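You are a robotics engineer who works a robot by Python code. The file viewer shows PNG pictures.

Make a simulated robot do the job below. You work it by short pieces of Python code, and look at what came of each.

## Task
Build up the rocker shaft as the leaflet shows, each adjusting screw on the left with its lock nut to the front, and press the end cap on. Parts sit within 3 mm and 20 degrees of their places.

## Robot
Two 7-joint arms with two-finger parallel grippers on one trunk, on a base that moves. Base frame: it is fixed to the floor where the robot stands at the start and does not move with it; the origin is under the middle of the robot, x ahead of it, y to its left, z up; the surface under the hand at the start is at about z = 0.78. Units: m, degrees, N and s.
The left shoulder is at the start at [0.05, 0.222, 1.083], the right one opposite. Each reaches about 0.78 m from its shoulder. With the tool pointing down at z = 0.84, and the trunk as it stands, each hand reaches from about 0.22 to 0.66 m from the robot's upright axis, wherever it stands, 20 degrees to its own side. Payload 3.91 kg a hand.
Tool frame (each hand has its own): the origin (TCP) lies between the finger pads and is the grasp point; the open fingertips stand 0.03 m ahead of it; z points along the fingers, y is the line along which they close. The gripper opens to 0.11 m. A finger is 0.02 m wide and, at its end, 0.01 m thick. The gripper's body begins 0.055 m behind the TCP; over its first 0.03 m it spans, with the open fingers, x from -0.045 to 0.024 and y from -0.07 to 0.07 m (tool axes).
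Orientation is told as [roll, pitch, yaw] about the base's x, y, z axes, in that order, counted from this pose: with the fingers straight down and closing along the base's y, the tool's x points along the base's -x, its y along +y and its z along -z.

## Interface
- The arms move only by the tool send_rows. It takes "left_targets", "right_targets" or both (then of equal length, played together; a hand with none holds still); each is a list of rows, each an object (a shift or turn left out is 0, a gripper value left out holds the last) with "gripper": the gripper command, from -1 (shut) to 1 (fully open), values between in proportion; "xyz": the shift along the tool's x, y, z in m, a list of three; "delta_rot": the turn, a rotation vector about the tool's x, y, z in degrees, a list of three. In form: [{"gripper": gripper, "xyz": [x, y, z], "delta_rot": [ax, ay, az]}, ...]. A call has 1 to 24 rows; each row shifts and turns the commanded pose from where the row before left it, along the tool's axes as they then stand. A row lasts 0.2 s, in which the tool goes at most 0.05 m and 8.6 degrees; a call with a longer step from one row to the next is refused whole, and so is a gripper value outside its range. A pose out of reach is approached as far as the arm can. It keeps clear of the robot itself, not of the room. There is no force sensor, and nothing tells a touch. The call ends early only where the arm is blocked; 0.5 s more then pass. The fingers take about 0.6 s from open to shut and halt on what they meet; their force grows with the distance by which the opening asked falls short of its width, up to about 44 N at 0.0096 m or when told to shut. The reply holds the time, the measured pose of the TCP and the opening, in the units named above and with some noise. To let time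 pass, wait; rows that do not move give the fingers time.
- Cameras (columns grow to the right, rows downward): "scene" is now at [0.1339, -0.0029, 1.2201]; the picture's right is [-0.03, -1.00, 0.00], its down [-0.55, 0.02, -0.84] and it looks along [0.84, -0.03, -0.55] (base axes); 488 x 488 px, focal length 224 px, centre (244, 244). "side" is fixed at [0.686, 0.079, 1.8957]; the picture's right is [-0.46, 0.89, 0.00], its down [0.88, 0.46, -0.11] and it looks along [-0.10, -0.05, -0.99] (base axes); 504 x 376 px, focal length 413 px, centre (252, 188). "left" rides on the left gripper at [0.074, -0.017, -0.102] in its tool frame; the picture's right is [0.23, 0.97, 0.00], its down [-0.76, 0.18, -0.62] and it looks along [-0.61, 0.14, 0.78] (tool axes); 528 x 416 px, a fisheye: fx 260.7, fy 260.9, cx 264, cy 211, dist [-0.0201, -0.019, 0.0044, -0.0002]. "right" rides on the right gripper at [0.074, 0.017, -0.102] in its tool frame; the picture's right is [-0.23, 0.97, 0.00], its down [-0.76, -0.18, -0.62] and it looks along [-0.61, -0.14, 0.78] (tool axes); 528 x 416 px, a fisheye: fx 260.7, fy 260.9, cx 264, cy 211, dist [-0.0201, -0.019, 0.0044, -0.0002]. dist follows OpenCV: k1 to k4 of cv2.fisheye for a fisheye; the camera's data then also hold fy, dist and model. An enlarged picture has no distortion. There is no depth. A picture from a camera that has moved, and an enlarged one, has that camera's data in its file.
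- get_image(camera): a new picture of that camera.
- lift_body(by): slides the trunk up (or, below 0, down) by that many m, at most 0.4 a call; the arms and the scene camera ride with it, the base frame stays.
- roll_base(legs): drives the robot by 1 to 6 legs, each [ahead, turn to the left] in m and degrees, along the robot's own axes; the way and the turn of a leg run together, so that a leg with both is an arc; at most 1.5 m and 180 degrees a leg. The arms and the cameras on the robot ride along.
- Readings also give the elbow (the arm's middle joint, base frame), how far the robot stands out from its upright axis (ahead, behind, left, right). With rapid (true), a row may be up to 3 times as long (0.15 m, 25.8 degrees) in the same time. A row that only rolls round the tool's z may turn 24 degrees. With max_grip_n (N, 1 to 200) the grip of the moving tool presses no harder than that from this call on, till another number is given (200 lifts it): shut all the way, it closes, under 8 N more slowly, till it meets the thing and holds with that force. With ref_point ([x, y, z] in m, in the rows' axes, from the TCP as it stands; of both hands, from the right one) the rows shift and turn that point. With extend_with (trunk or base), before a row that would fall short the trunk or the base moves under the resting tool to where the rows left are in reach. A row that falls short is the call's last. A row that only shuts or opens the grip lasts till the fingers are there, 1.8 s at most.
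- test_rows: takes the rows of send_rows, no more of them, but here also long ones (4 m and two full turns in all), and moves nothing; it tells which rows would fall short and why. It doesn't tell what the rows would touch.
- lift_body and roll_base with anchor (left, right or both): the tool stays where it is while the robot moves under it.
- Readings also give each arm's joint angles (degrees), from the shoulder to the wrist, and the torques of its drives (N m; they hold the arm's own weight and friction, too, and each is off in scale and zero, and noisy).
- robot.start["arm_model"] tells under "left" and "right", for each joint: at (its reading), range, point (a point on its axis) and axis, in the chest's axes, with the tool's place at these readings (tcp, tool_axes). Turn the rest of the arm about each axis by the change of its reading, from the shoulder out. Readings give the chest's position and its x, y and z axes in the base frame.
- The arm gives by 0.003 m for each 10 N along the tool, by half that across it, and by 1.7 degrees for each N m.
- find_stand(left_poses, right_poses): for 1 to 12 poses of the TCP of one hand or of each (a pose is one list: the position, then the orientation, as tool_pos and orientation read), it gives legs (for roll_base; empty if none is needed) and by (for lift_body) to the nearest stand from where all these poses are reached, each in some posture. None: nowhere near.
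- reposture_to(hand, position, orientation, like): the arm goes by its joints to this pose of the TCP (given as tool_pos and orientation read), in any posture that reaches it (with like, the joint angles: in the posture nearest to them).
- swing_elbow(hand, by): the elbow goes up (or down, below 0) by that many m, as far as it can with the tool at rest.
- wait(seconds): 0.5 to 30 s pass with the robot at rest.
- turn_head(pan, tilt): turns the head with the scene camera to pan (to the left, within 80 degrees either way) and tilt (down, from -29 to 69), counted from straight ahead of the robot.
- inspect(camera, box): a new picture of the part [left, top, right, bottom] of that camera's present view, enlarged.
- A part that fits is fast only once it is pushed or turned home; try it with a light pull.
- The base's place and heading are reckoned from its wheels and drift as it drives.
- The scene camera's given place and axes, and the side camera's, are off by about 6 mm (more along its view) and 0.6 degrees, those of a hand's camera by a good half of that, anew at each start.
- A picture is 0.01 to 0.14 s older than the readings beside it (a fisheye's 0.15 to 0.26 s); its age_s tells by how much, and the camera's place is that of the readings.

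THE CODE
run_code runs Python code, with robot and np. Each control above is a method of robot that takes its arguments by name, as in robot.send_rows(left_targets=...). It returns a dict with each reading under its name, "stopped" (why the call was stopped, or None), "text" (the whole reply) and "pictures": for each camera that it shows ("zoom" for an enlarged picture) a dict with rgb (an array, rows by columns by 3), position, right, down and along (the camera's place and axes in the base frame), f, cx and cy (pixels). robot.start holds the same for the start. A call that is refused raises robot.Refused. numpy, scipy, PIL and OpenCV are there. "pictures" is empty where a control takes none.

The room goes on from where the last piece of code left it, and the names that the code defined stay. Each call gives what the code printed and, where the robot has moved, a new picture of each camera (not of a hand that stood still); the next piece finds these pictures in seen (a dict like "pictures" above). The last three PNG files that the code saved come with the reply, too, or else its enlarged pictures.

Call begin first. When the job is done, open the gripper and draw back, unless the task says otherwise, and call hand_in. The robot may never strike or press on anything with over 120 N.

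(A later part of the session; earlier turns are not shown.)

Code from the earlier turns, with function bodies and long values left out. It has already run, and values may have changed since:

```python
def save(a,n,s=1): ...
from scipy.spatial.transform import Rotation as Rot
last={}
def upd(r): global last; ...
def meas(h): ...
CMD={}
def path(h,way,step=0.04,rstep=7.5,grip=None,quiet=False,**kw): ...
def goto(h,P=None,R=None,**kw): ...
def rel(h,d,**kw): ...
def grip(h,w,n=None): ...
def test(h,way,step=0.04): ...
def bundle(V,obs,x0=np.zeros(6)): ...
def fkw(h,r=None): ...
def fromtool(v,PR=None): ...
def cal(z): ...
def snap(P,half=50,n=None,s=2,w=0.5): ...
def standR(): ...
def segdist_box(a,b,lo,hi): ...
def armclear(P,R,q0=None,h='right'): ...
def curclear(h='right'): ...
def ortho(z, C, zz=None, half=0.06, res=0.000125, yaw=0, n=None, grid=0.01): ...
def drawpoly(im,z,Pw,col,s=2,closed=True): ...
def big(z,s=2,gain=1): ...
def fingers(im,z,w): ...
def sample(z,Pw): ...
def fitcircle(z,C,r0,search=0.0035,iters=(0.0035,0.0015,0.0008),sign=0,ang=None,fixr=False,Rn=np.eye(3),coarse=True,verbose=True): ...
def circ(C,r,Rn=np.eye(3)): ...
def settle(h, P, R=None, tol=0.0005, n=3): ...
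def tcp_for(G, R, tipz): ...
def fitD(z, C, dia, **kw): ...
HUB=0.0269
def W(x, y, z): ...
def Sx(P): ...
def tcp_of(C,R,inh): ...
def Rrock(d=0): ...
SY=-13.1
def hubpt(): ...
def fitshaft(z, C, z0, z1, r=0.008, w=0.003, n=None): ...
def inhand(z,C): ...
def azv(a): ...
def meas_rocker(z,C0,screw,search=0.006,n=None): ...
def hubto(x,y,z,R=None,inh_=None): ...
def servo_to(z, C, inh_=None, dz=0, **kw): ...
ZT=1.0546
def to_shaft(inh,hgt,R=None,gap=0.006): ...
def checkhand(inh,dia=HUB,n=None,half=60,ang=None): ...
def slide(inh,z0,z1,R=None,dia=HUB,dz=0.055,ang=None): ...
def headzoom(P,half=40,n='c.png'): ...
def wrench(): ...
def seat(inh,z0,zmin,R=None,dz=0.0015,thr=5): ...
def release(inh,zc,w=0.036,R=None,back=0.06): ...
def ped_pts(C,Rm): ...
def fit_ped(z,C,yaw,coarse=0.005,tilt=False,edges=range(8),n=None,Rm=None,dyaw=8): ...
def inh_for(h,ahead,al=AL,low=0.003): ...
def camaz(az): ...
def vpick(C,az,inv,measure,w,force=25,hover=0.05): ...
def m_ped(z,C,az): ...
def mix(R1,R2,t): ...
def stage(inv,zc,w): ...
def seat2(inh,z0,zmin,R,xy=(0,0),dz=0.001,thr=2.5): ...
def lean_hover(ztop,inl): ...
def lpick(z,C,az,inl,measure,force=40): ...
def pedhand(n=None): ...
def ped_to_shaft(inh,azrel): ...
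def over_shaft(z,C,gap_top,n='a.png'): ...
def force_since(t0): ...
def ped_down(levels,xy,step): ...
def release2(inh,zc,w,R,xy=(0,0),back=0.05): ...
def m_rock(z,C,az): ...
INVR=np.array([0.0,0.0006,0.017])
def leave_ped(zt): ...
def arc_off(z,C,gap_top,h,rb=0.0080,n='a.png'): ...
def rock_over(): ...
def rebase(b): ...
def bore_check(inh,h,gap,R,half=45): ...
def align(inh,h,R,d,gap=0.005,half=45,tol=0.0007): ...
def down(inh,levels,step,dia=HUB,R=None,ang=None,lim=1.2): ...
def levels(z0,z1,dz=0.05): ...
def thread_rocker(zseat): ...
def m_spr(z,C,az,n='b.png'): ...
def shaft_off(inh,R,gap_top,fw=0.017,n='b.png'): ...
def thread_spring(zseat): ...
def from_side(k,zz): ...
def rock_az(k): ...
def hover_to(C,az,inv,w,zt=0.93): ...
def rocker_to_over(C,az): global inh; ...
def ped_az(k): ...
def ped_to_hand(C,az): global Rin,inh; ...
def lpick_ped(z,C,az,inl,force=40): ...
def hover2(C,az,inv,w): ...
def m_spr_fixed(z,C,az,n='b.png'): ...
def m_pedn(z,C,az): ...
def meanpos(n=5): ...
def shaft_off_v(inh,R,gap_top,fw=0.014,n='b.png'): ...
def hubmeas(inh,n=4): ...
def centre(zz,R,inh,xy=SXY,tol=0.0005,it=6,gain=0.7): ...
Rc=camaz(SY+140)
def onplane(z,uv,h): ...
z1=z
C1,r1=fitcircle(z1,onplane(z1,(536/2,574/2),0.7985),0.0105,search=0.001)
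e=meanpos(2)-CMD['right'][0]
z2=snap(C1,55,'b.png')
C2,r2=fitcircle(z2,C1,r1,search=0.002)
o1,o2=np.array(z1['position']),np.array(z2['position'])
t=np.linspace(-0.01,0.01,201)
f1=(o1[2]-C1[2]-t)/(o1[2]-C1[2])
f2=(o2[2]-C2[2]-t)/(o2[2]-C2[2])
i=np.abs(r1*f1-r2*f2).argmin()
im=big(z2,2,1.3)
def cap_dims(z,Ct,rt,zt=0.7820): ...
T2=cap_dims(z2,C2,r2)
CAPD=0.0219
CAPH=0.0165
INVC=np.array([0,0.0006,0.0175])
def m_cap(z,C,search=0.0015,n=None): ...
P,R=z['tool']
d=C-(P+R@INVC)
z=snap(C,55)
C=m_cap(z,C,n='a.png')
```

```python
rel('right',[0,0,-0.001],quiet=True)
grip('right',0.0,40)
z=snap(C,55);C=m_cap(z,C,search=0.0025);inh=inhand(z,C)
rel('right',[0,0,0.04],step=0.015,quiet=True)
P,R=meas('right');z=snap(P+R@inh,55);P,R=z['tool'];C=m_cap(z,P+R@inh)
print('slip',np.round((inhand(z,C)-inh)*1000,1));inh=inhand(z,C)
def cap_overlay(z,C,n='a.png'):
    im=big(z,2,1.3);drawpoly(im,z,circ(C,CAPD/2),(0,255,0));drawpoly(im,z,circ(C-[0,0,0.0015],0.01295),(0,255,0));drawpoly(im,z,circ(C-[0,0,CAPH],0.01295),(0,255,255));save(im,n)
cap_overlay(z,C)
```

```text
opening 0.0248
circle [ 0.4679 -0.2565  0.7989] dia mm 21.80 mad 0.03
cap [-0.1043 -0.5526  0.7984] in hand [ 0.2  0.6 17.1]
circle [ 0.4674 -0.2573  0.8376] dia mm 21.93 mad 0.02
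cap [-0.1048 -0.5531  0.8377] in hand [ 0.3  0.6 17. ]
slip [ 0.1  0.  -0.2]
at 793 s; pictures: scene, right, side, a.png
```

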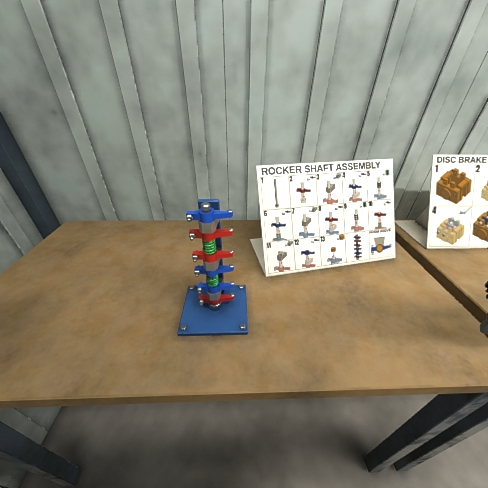

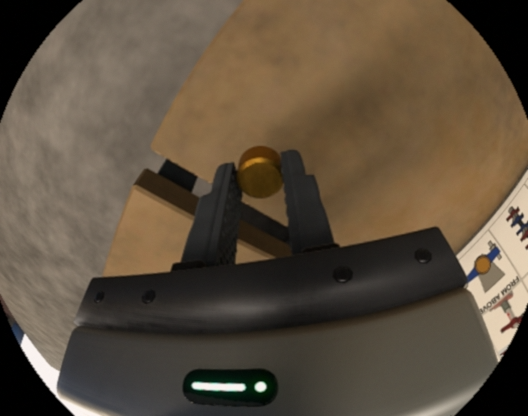

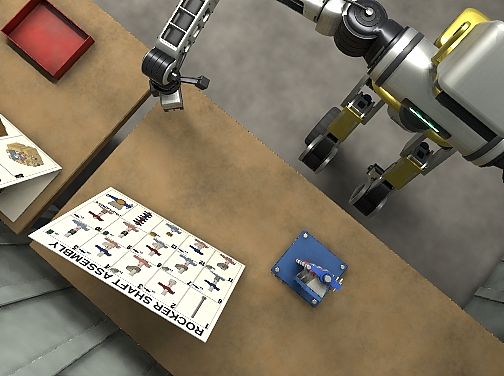

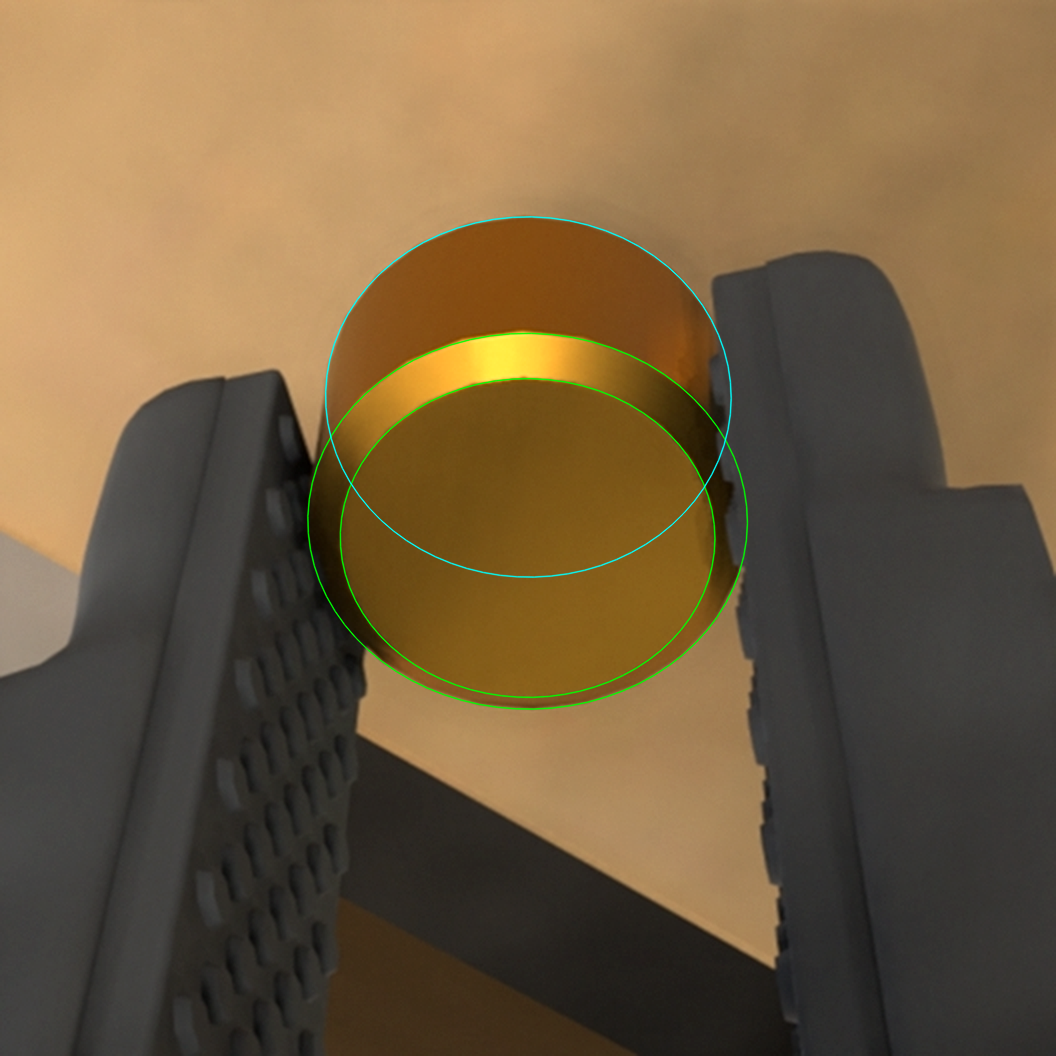

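```python
Rk=camaz(SY+180)
P,R=CMD['right'];c=Sx(P+R@inh)
way=[hubto(c[0],c[1],0.88,R,inh),hubto(-0.09,-0.38,0.97,camaz(SY+145),inh),hubto(-0.06,-0.22,1.06,camaz(SY+155),inh),hubto(-0.02,-0.12,1.105,camaz(SY+175),inh),hubto(0.018,0,1.105,Rk,inh),hubto(0.018,0,ZT+CAPH+0.014,Rk,inh)]
test('right',way+[hubto(0,0,1.04,Rk,inh)])
path('right',way[:4],step=0.035)
e=meanpos(2)-CMD['right'][0];print(e);rebase([0,0,e[2]])
path('right',way[4:],step=0.025)
z=snap(W(0,0,ZT),45);Ct=fitD(z,W(0.0005,0.001,ZT+0.001),0.01205,search=0.004);print('shaft',Sx(Ct))
Ch=fitD(z,Ct-[0,0,0.0112],HUB,search=0.002);print('hub',Sx(Ch))
im=big(z,2,1.3);drawpoly(im,z,circ(Ct,0.006),(0,255,0));drawpoly(im,z,circ(Ch,HUB/2),(255,255,0));save(im,'b.png')
headzoom(W(0,0,1.06),25)
```

```text
every row is in reach
right P [0.6472 0.1445 1.1228] err mm [-1.  -0.2  0.8] rot [-0.1 -0.2 -0.1] open 0.0248 q [121.0, 15.6, -92.0, 71.0, -63.4, 105.3, -117.0] chest z 1.0783
[-0.001   0.      0.0005]
right P [0.7108 0.2532 1.102 ] err mm [-1.7  0.2 -0.1] rot [-0.1 -0.2 -0. ] open 0.0248 q [117.0, -12.3, -93.9, 35.8, -66.6, 105.4, -130.2] chest z 1.0792
circle [0.6966 0.26   1.0556] dia mm 11.99 mad 0.01
shaft [0.0016 0.0026 1.0549]
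circle [0.6963 0.26   1.0437] dia mm 26.86 mad 0.03
hub [0.001  0.0025 1.0435]
at 801 s; pictures: scene, right, side, b.png, c.png
```

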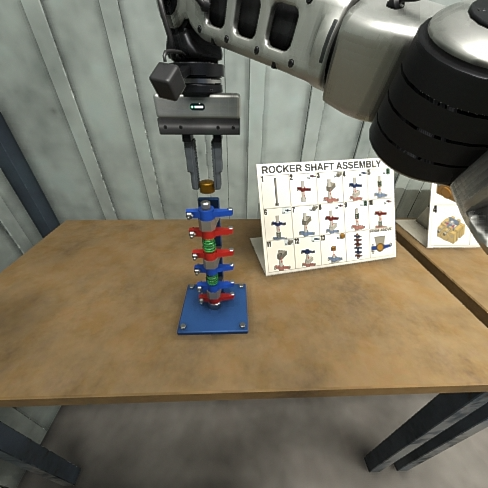

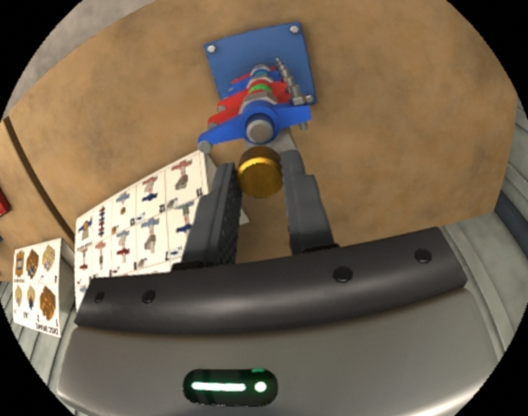

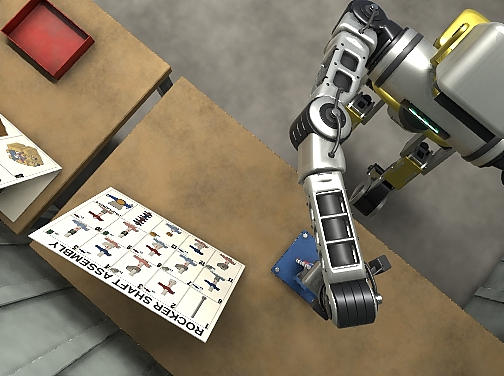

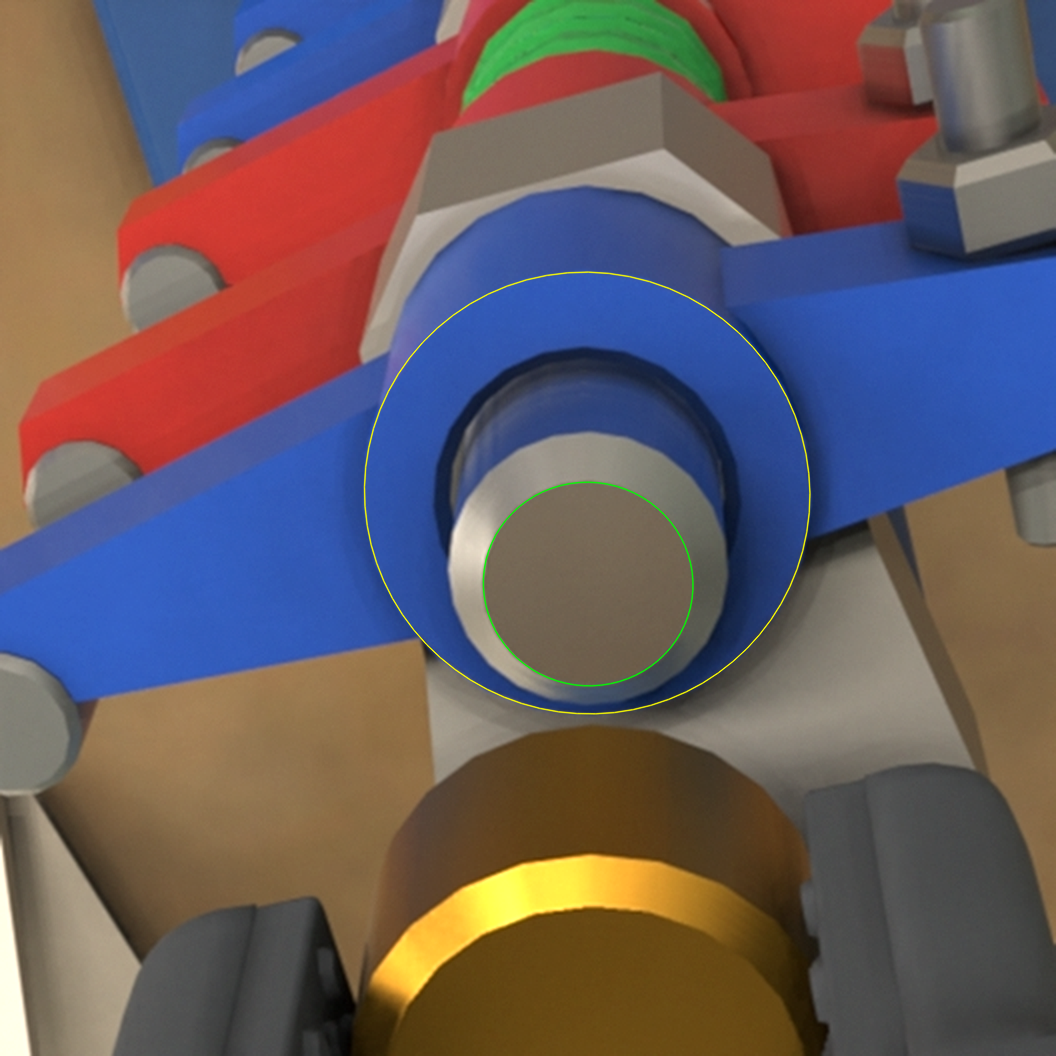

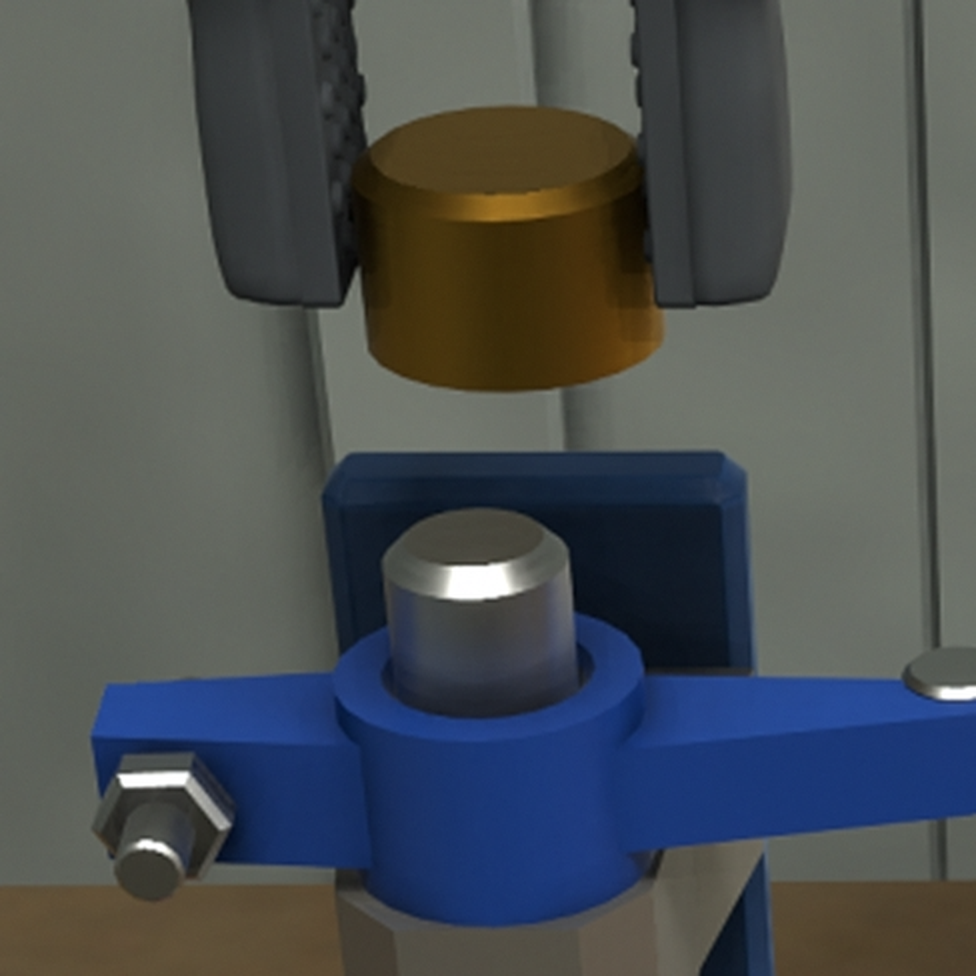

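```python
ZS=1.0554;ZH=1.0441
def cap_off(n='a.png',half=55):
    P,R=meas('right');z=snap(P+R@inh-[0,0,0.015],half);P,R=z['tool'];Cp=P+R@inh
    Cm=fitD(z,Cp,CAPD,search=0.001,verbose=False)
    o=np.array(z['position']);a0=np.degrees(np.arctan2(o[1]-Cp[1],o[0]-Cp[0]))
    g=Cp[2]-ZH;ang=a0+np.arange(-72,73,3.)
    Ch,r=fitcircle(z,Cp-[0,0,g],HUB/2,search=0.003,ang=ang,fixr=True,verbose=False)
    Ch2,r2=fitcircle(z,Ch,HUB/2,ang=ang,coarse=False,iters=(0.0005,0.0004),verbose=False);Ch2=o+(Ch2-o)*HUB/(2*r2)
    d=standR().T@(Ch-Cp)
    print('cap top',np.round(Sx(Cp)*1000,1),'shift in hand',np.round((inhand(z,Cm)-inh)*1000,1),'hub - cap',np.round(d*1000,1),'by size',np.round(standR().T@(Ch2-Cp)*1000,1))
    im=big(z,2,1.3);drawpoly(im,z,circ(Ch,HUB/2),(255,0,255));drawpoly(im,z,circ(Cp-[0,0,g],HUB/2),(255,255,0));drawpoly(im,z,circ(Cp,CAPD/2),(0,255,0));save(im,n)
    return np.r_[d[:2],0]
rebase(-standR()@np.array([0.0015,0.002,0]))
path('right',[hubto(0,0,ZT+CAPH+0.014,Rk,inh),hubto(0,0,ZS+CAPH+0.004,Rk,inh)],step=0.008)
d=cap_off()
headzoom(W(0,0,1.06),25)
```

```text
right P [0.6944 0.2567 1.0935] err mm [-0.5 -0.4  0.6] rot [-0.1 -0.2 -0. ] open 0.0248 q [116.9, -8.3, -93.1, 46.1, -65.9, 103.2, -124.1] chest z 1.0792
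cap top [  -0.3   -0.6 1076.5] shift in hand [-0.2 -0.1  0.3] hub - cap [  0.5   1.2 -32.4] by size [  0.3   1.3 -31.9]
at 803 s; pictures: scene, right, side, a.png, c.png
```

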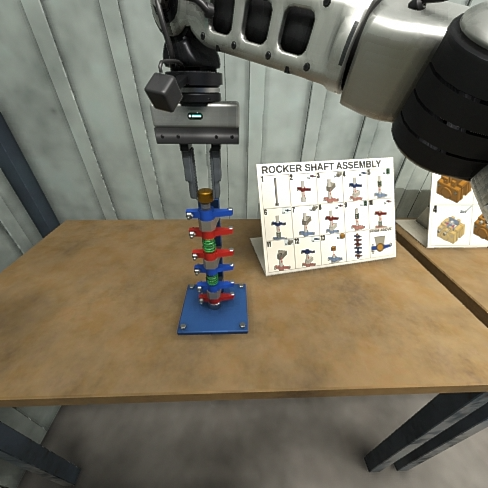

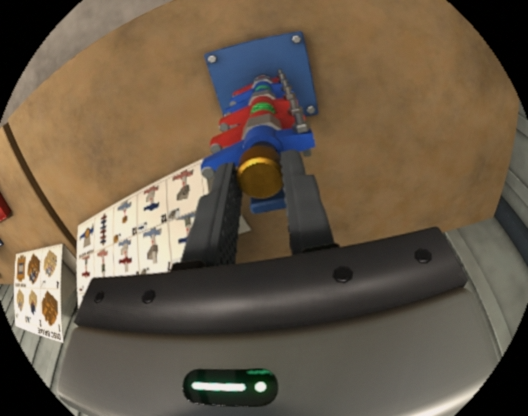

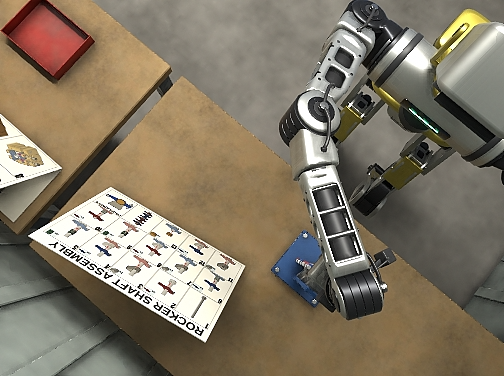

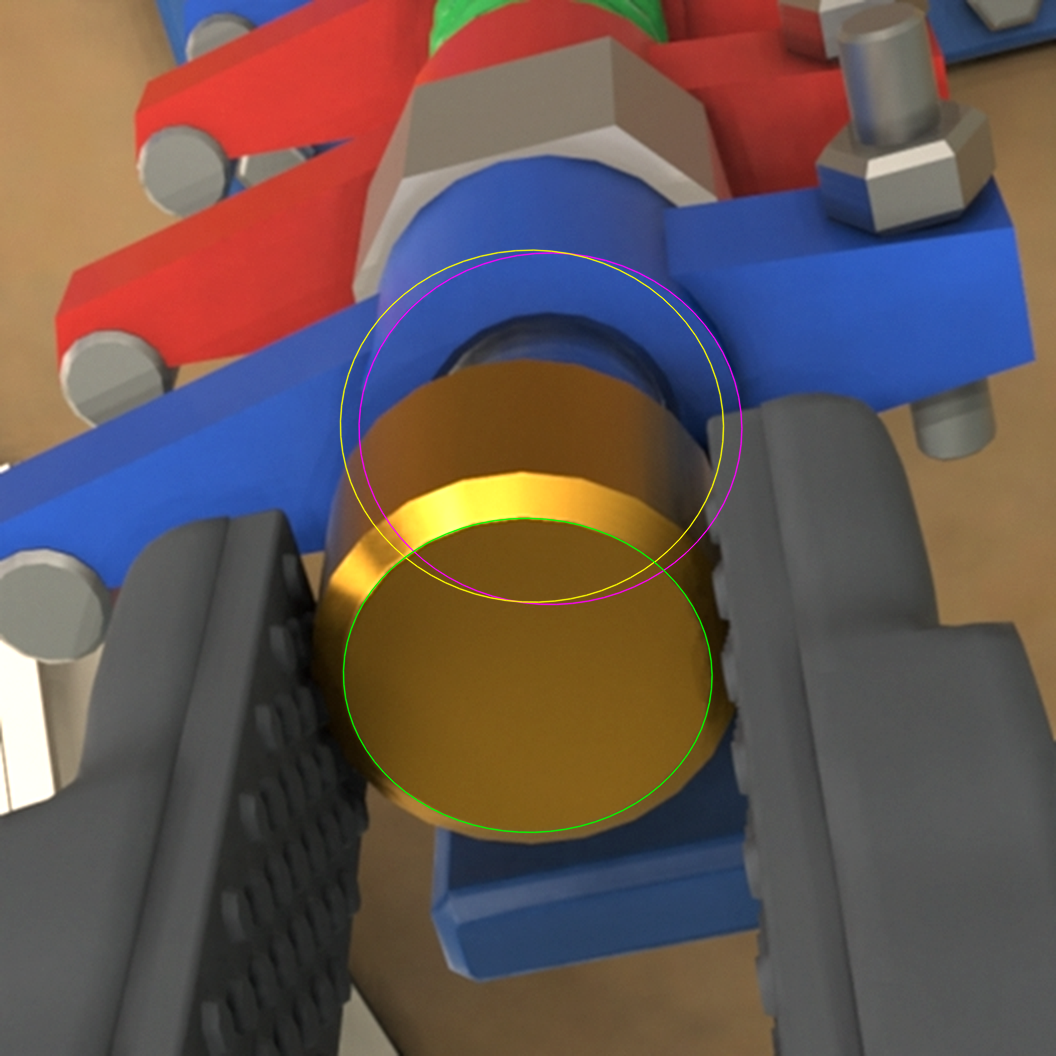

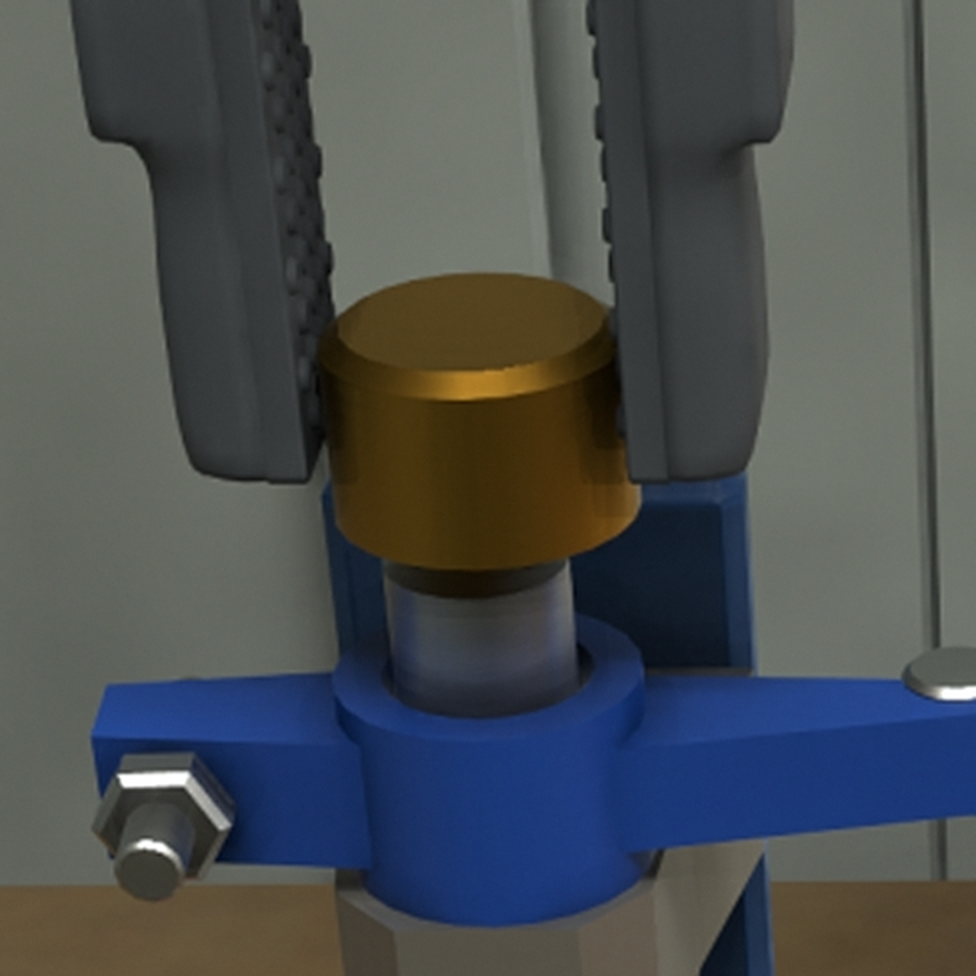

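```python
zz=ZS+CAPH+0.003
for i in range(4):
    rebase(-standR()@(d+[0.0002,0,0])*0.75)
    path('right',[hubto(0,0,zz,Rk,inh)],quiet=True)
    d=cap_off()
    if np.linalg.norm(d)<0.0007: break
J,T0=wrench()
def force():
    J,t=wrench();return -np.linalg.lstsq(J.T,t-T0,rcond=None)[0]
if np.linalg.norm(d)<0.001:
    while zz>1.058:
        zz-=0.0015
        path('right',[hubto(0,0,zz,Rk,inh)],quiet=True)
        print('cmd %.1f'%(zz*1000),end=' ');d=cap_off();F=force();print('      F',np.round(standR().T@F[:3],1))
        if F[2]>6: break
headzoom(W(0,0,1.055),25)
```

```text
cap top [   1.7    1.1 1076.4] shift in hand [-0.1 -0.   0.1] hub - cap [ -0.6   0.3 -32.3] by size [ -1.    0.4 -31.1]
cmd 1073.4 cap top [   1.4    1.1 1075.8] shift in hand [-0.1 -0.1  0.3] hub - cap [ -0.4   0.2 -31.7] by size [ -1.1   0.3 -30. ]
      F [ 0.9  0.8 -1.4]
cmd 1071.9 cap top [   2.6    0.7 1073.2] shift in hand [-0.1 -0.1  0.3] hub - cap [  3.6  -1.1 -29.1] by size [  7.5  -1.9 -38.4]
      F [ 0.8  0.7 -0.9]
cmd 1070.4 cap top [   1.     1.6 1071.5] shift in hand [-0.1 -0.1  0.3] hub - cap [  3.2  -1.  -27.4] by size [  2.1  -0.7 -25. ]
      F [ 0.5 -0.1 -0.3]
cmd 1068.9 cap top [   1.9    0.4 1070.9] shift in hand [-0.2 -0.1  0.4] hub - cap [  4.   -1.4 -26.8] by size [  3.   -0.9 -22.3]
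      F [0.2 0.9 1.4]
cmd 1067.4 cap top [   0.5    1.6 1067.7] shift in hand [-0.2 -0.1  0.4] hub - cap [  3.6  -1.1 -23.6] by size [  3.   -0.9 -22.4]
      F [ 0.8 -0.  -1.9]
cmd 1065.9 cap top [   0.1    1.8 1066.2] shift in hand [-0.2 -0.1  0.4] hub - cap [  2.9  -0.9 -22.1] by size [  3.1  -0.9 -22.5]
      F [ 1.3  0.5 -0.9]
cmd 1064.4 cap top [   1.     0.  1063.4] shift in hand [-0.2 -0.1  0.4] hub - cap [  1.7  -0.5 -19.3] by size [  3.   -0.9 -22.3]
      F [ 0.6  0.3 -0.9]
cmd 1062.9 cap top [   2.     0.7 1063.9] shift in hand [-0.2 -0.1  0.4] hub - cap [  2.   -0.6 -19.8] by size [  3.   -0.9 -22.4]
      F [ 1.6  0.2 -0.9]
cmd 1061.4 cap top [   1.     1.  1062.1] shift in hand [-0.2 -0.1  0.4] hub - cap [  1.2  -0.4 -18. ] by size [  3.1  -1.  -22.4]
      F [ 0.7  0.1 -0.6]
cmd 1059.9 cap top [  -0.1    0.1 1060.5] shift in hand [-0.2 -0.1  0.3] hub - cap [  0.5  -0.2 -16.4] by size [  3.1  -0.9 -22.4]
      F [ 2.5  0.1 -0.4]
cmd 1058.4 cap top [  -0.3    1.6 1061.2] shift in hand [-0.1 -0.1  0.2] hub - cap [  0.8  -0.3 -17.1] by size [  2.8  -0.8 -21.7]
      F [4.  1.4 1.4]
cmd 1056.9 cap top [  -0.2    1.6 1061.2] shift in hand [-0.1 -0.1  0.3] hub - cap [  0.8  -0.4 -17.1] by size [  2.8  -0.9 -21.7]
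      F [ 1.9 -0.1  4.3]
at 816 s; pictures: scene, right, side, a.png, c.png
```

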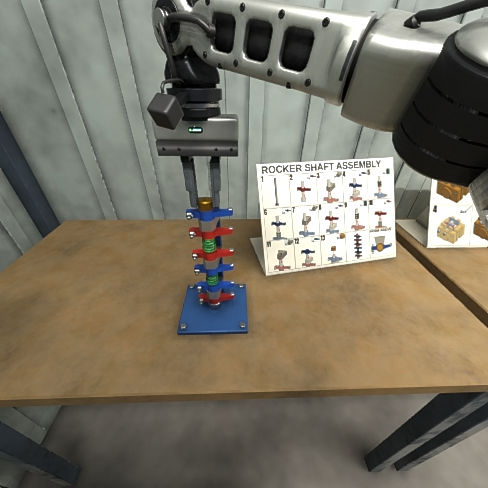

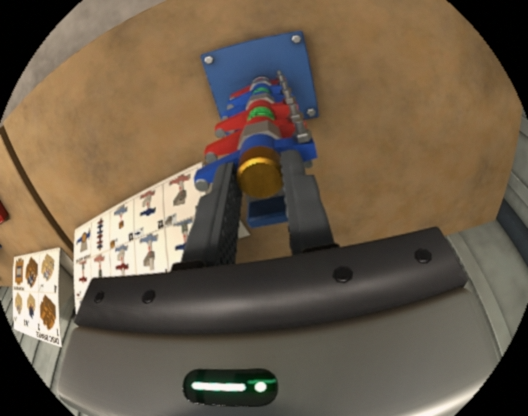

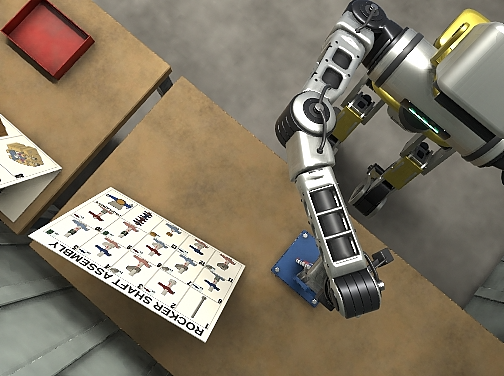

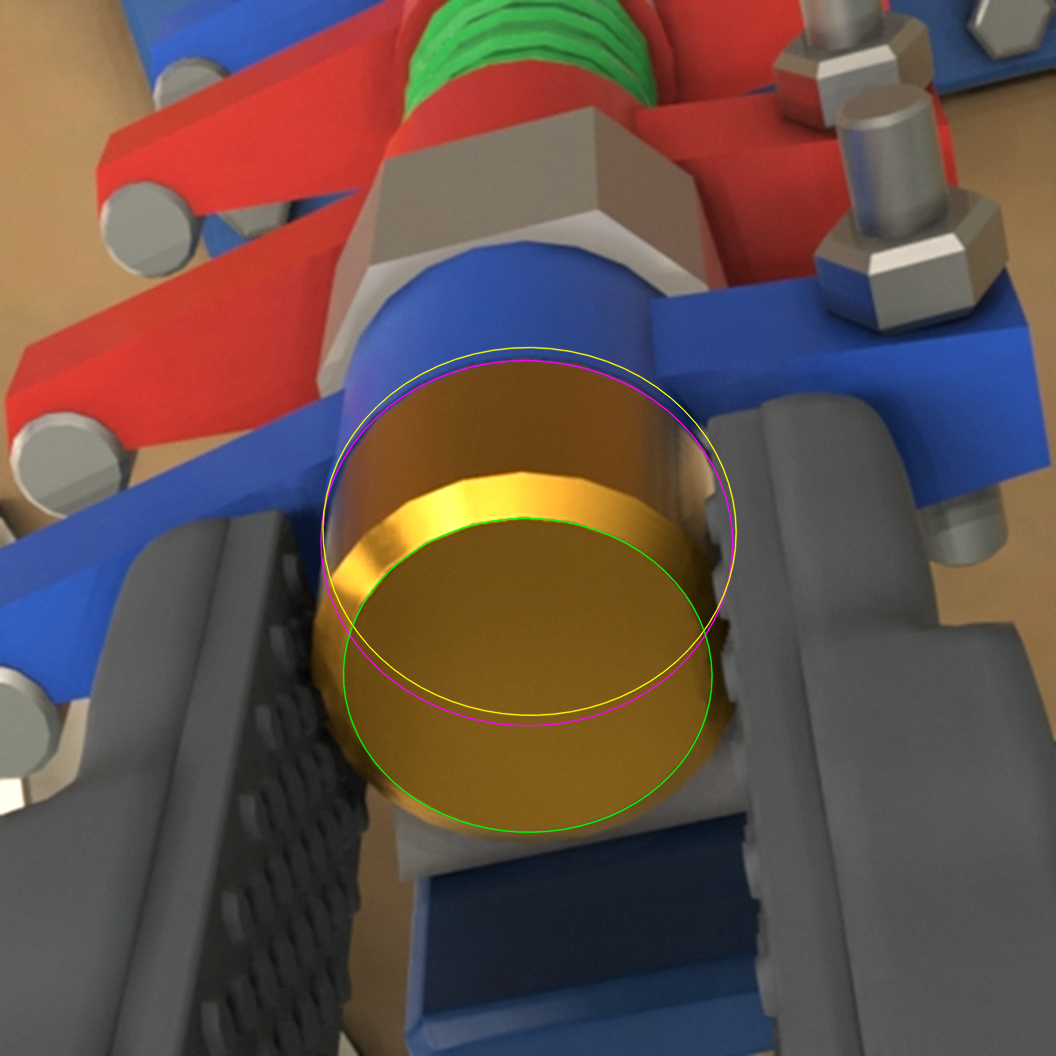

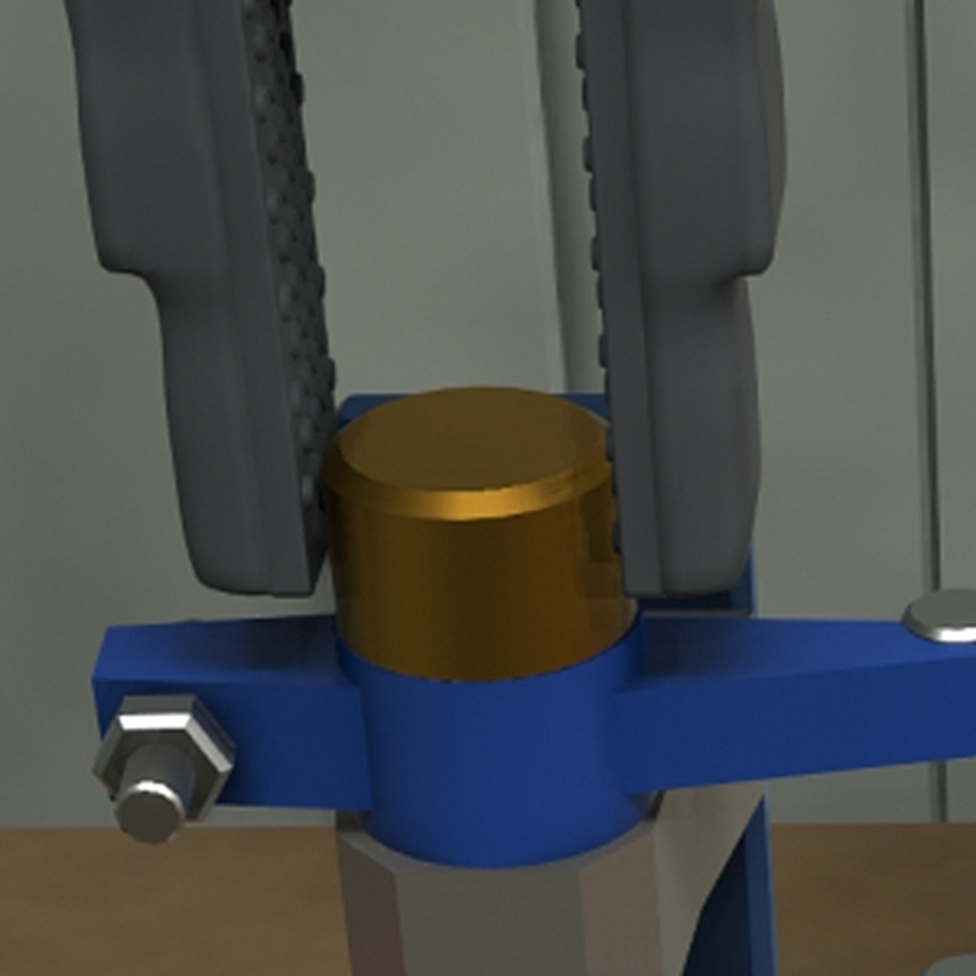

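```python
def cap_state():
    P,R=meas('right');z=snap(P+R@inh-[0,0,0.015],55);P,R=z['tool'];Cp=P+R@inh
    Cm=fitD(z,Cp,CAPD,search=0.002,verbose=False);s=(inhand(z,Cm)-inh)*1000
    F=standR().T@force()[:3]
    print('cmd %.1f'%(zz*1000),'tool-held top',np.round(Sx(Cp)*1000,1),'slip',np.round(s,1),'F',np.round(F,1),'rot',np.round(np.degrees(Rot.from_matrix(R@Rk.T).as_rotvec()),1),'open',last['right_opening'])
    return z,s,F
rebase(-standR()@np.array([0.0007,0,0]))
while zz>1.042:
    zz-=0.002
    path('right',[hubto(0,0,zz,Rk,inh)],quiet=True)
    z,s,F=cap_state()
    if F[2]>34 or np.linalg.norm(s)>2 or np.linalg.norm(F[:2])>14: break
save(z['rgb'],'a.png',2)
headzoom(W(0,0,1.055),25)
```

```text
cmd 1054.9 tool-held top [  -0.2    1.7 1061.2] slip [-0.2 -0.1  0.3] F [-0.1 -0.7 10.3] rot [ 0.  -0.3  0. ] open 0.0248
cmd 1052.9 tool-held top [  -0.2    1.7 1061.2] slip [-0.2 -0.1  0.3] F [ 0.1  0.  14.2] rot [ 0.  -0.4  0. ] open 0.0248
cmd 1050.9 tool-held top [  -0.2    1.5 1061.2] slip [-0.1 -0.1  0.2] F [ 0.2  1.7 17.6] rot [-0.  -0.5  0. ] open 0.0248
cmd 1048.9 tool-held top [  -0.3    1.6 1061.2] slip [-0.1 -0.1  0.1] F [ 0.5 -0.4 23. ] rot [-0.1 -0.7 -0.2] open 0.0248
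cmd 1046.9 tool-held top [  -0.3    1.6 1061.1] slip [-0.3 -0.1  0.3] F [ 0.3  1.4 27.5] rot [ 0.1 -0.8 -0.3] open 0.0248
cmd 1044.9 tool-held top [   0.3    0.9 1060.4] slip [-0.2 -0.  -0.4] F [ 1.   1.8 31.5] rot [ 0.1 -1.  -0.3] open 0.0248
cmd 1042.9 tool-held top [  -0.4    2.  1057.6] slip [-0.4 -0.  -2.9] F [ 0.6  0.7 30.5] rot [ 0.1 -0.9 -0.3] open 0.0249
at 822 s; pictures: scene, right, side, a.png, c.png
```

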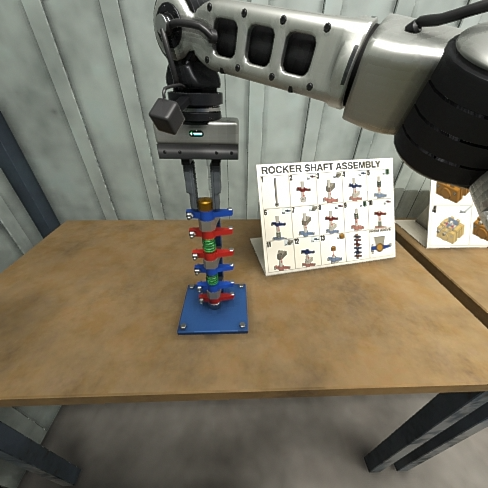

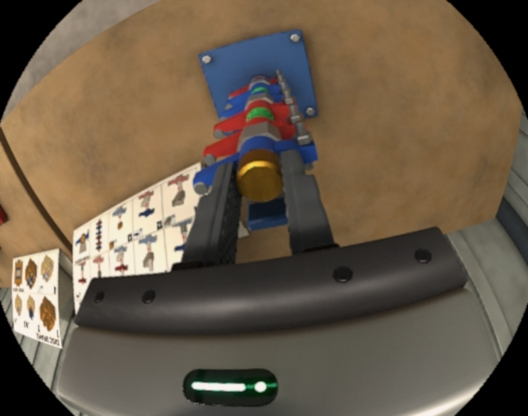

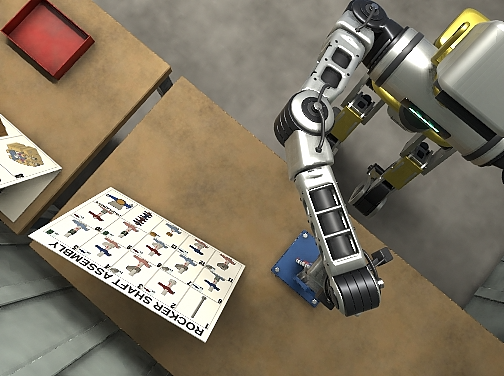

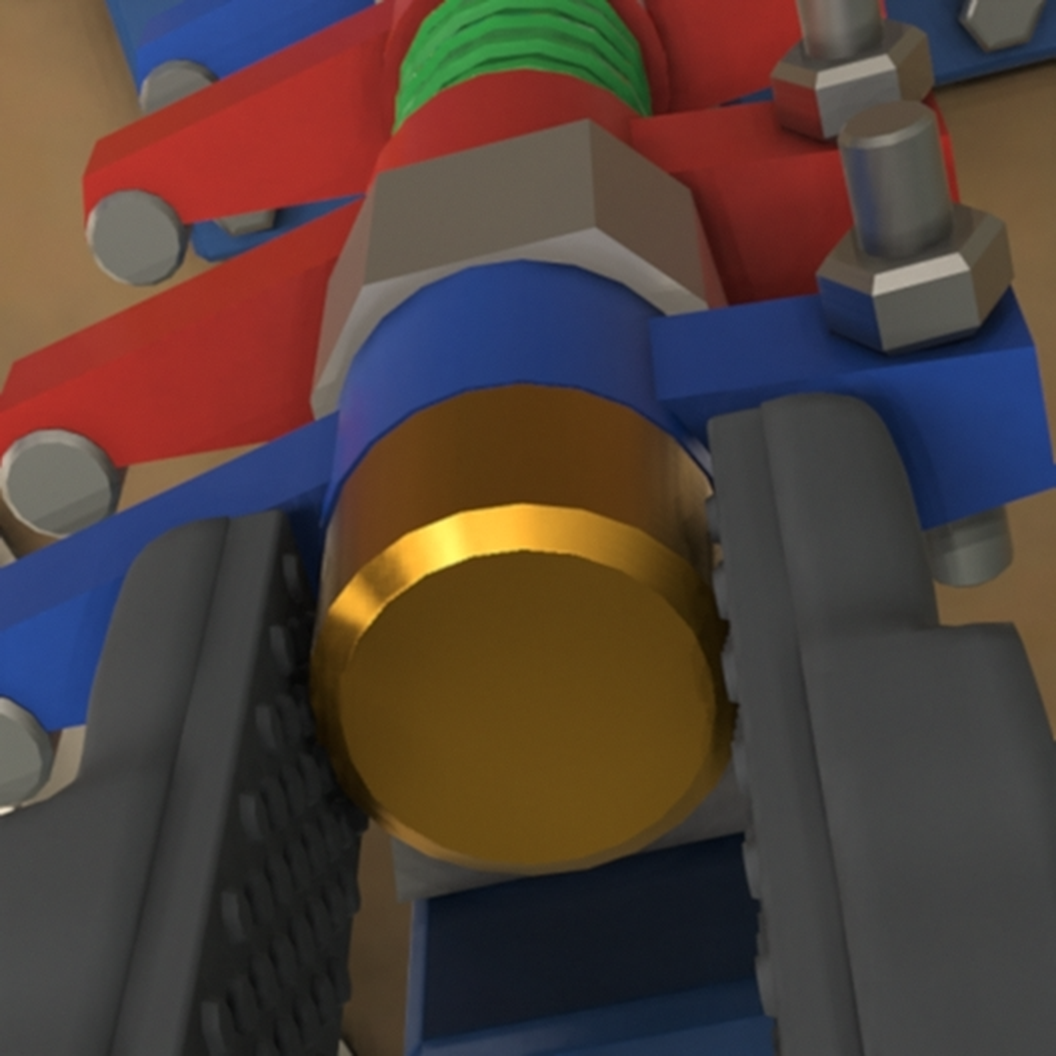

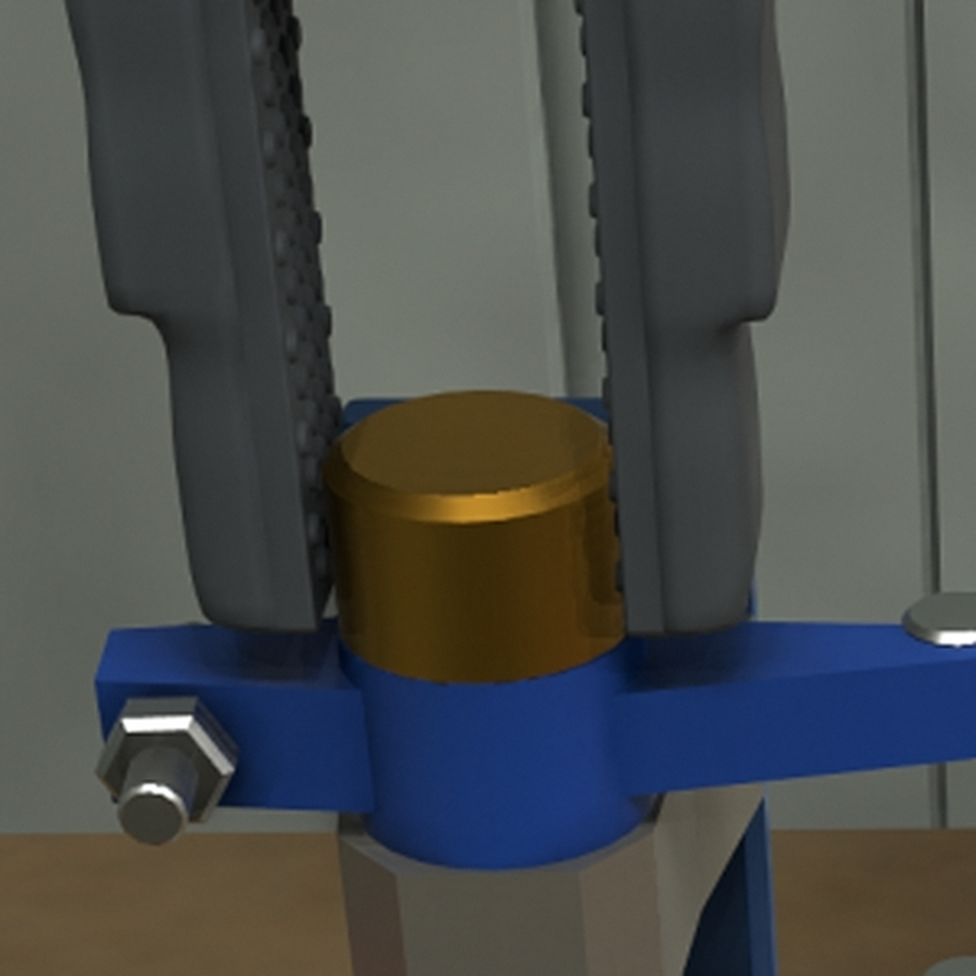

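```python
inh=inh+s/1000
zz=1.054
path('right',[hubto(0,0,zz,Rk,inh)],step=0.004,quiet=True)
# the in-hand point changed by the slip: the command is now for the real cap top
z,s,F=cap_state()
while zz<1.068:
    zz+=0.001 if F[2]<4 else 0.002
    path('right',[hubto(0,0,zz,Rk,inh)],quiet=True)
    z,s,F=cap_state()
    P,R=z['tool']
    if F[2]<-5 or (P+R@inh)[2]>1.0635: break
save(z['rgb'],'a.png',2)
headzoom(W(0,0,1.055),25)
```

```text
cmd 1054.0 tool-held top [  -0.1    2.1 1060.6] slip [ 0.   0.  -0.2] F [-0.1 -0.8 12.3] rot [ 0.1 -0.6 -0.1] open 0.0249
cmd 1056.0 tool-held top [  -0.     2.1 1060.6] slip [ 0.   0.  -0.1] F [-0.1 -1.4  8.1] rot [ 0.1 -0.4 -0.2] open 0.0249
cmd 1058.0 tool-held top [   0.7    1.  1062.3] slip [ 0.   0.  -0.1] F [-2.7 -2.5  7.5] rot [ 0.1 -0.2  0. ] open 0.0249
cmd 1060.0 tool-held top [   0.8    1.  1062.6] slip [ 0.   0.  -0.1] F [-0.7 -0.6  3.4] rot [-0.  -0.2  0. ] open 0.0249
cmd 1061.0 tool-held top [   0.8    1.  1062.6] slip [ 0.   0.  -0.1] F [ 1.1 -1.2  2.7] rot [-0.  -0.2  0. ] open 0.0249
cmd 1062.0 tool-held top [   0.8    1.  1062.6] slip [ 0.  -0.  -0.1] F [ 1.  -3.8 -0.2] rot [-0.  -0.2  0. ] open 0.0249
cmd 1063.0 tool-held top [   0.8    1.1 1062.6] slip [ 0.1 -0.  -0.1] F [-0.9 -4.5 -2.6] rot [ 0.1 -0.1  0. ] open 0.0249
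cmd 1064.0 tool-held top [   0.8    1.  1062.6] slip [ 0.1  0.  -0.2] F [ 1.1 -3.8 -7. ] rot [-0.  -0.1  0. ] open 0.0249
at 830 s; pictures: scene, side, a.png, c.png
```

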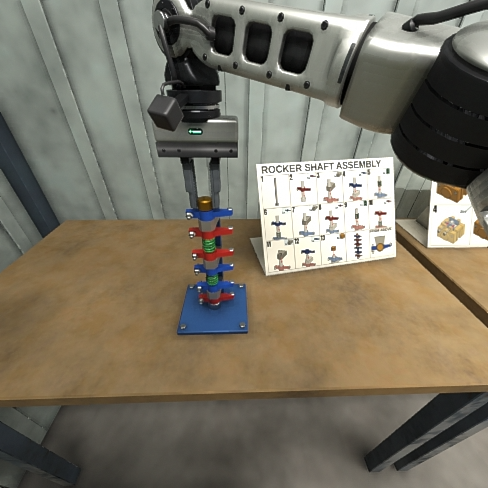

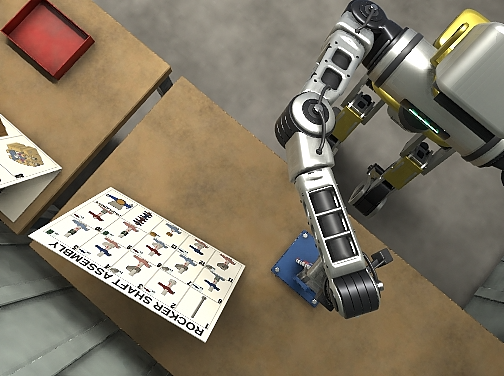

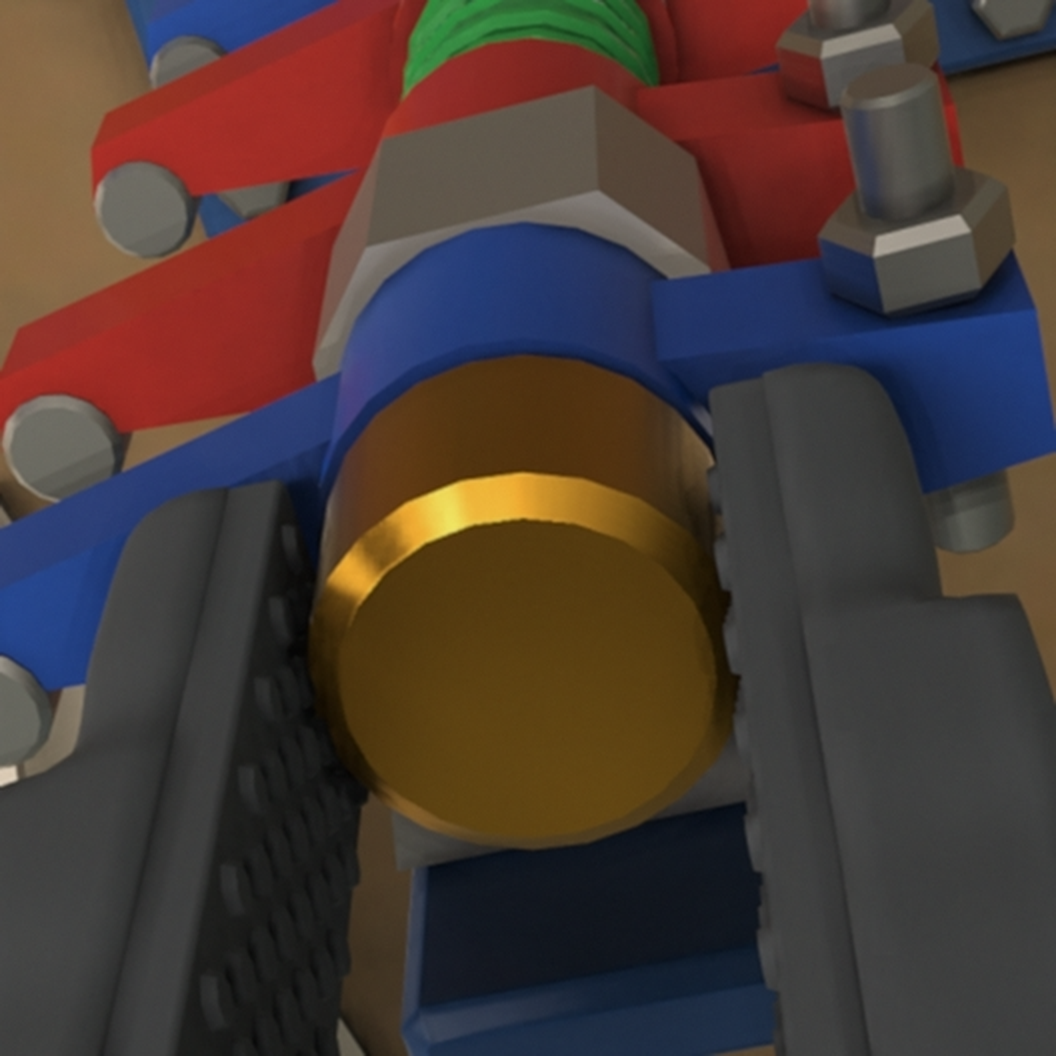

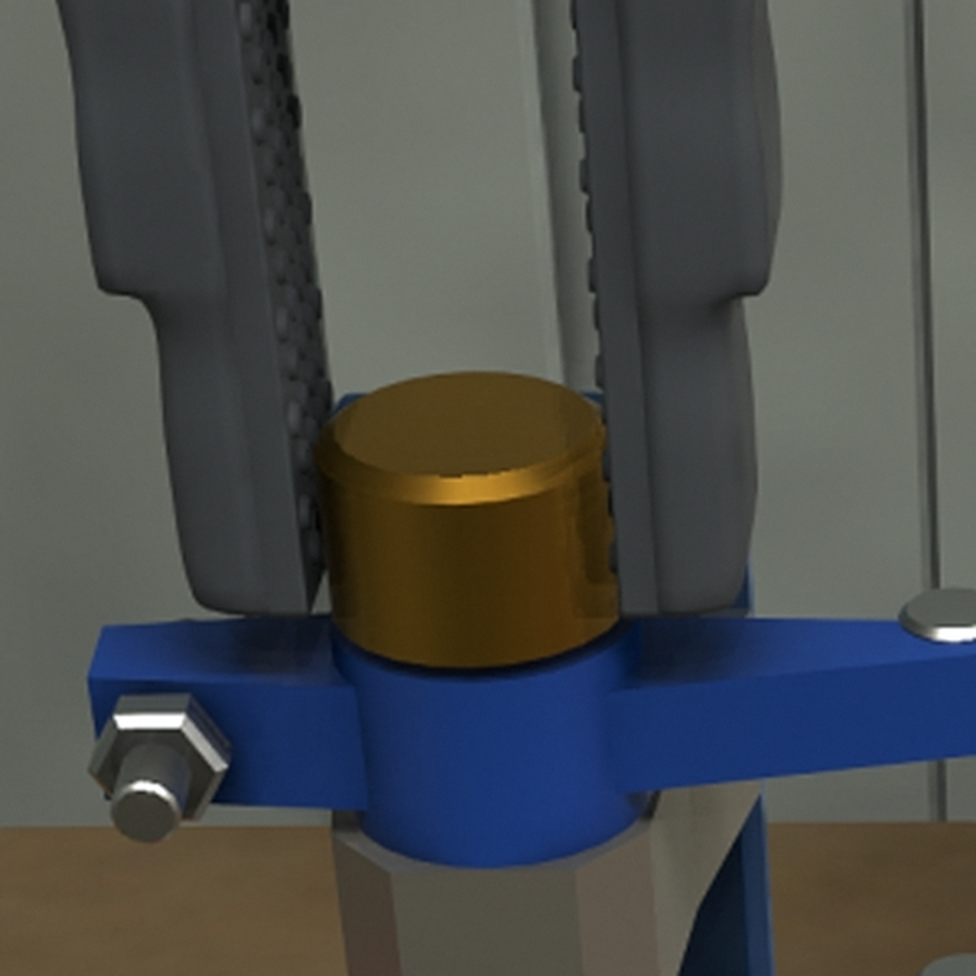

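```python
zz=1.0615
path('right',[hubto(0,0,zz,Rk,inh)],quiet=True)
grip('right',0.034)
upd(robot.wait(seconds=1.0))
headzoom(W(0,0,1.055),25,'b.png')
z,s,F=cap_state()
save(z['rgb'],'a.png',2)
```

```text
opening 0.0338
cmd 1061.5 tool-held top [   1.8    2.2 1062.9] slip [1.1 0.1 0.9] F [ 1.3  0.1 -0.6] rot [ 0.1 -0.   0.1] open 0.0338
at 833 s; pictures: scene, right, side, b.png, a.png
```

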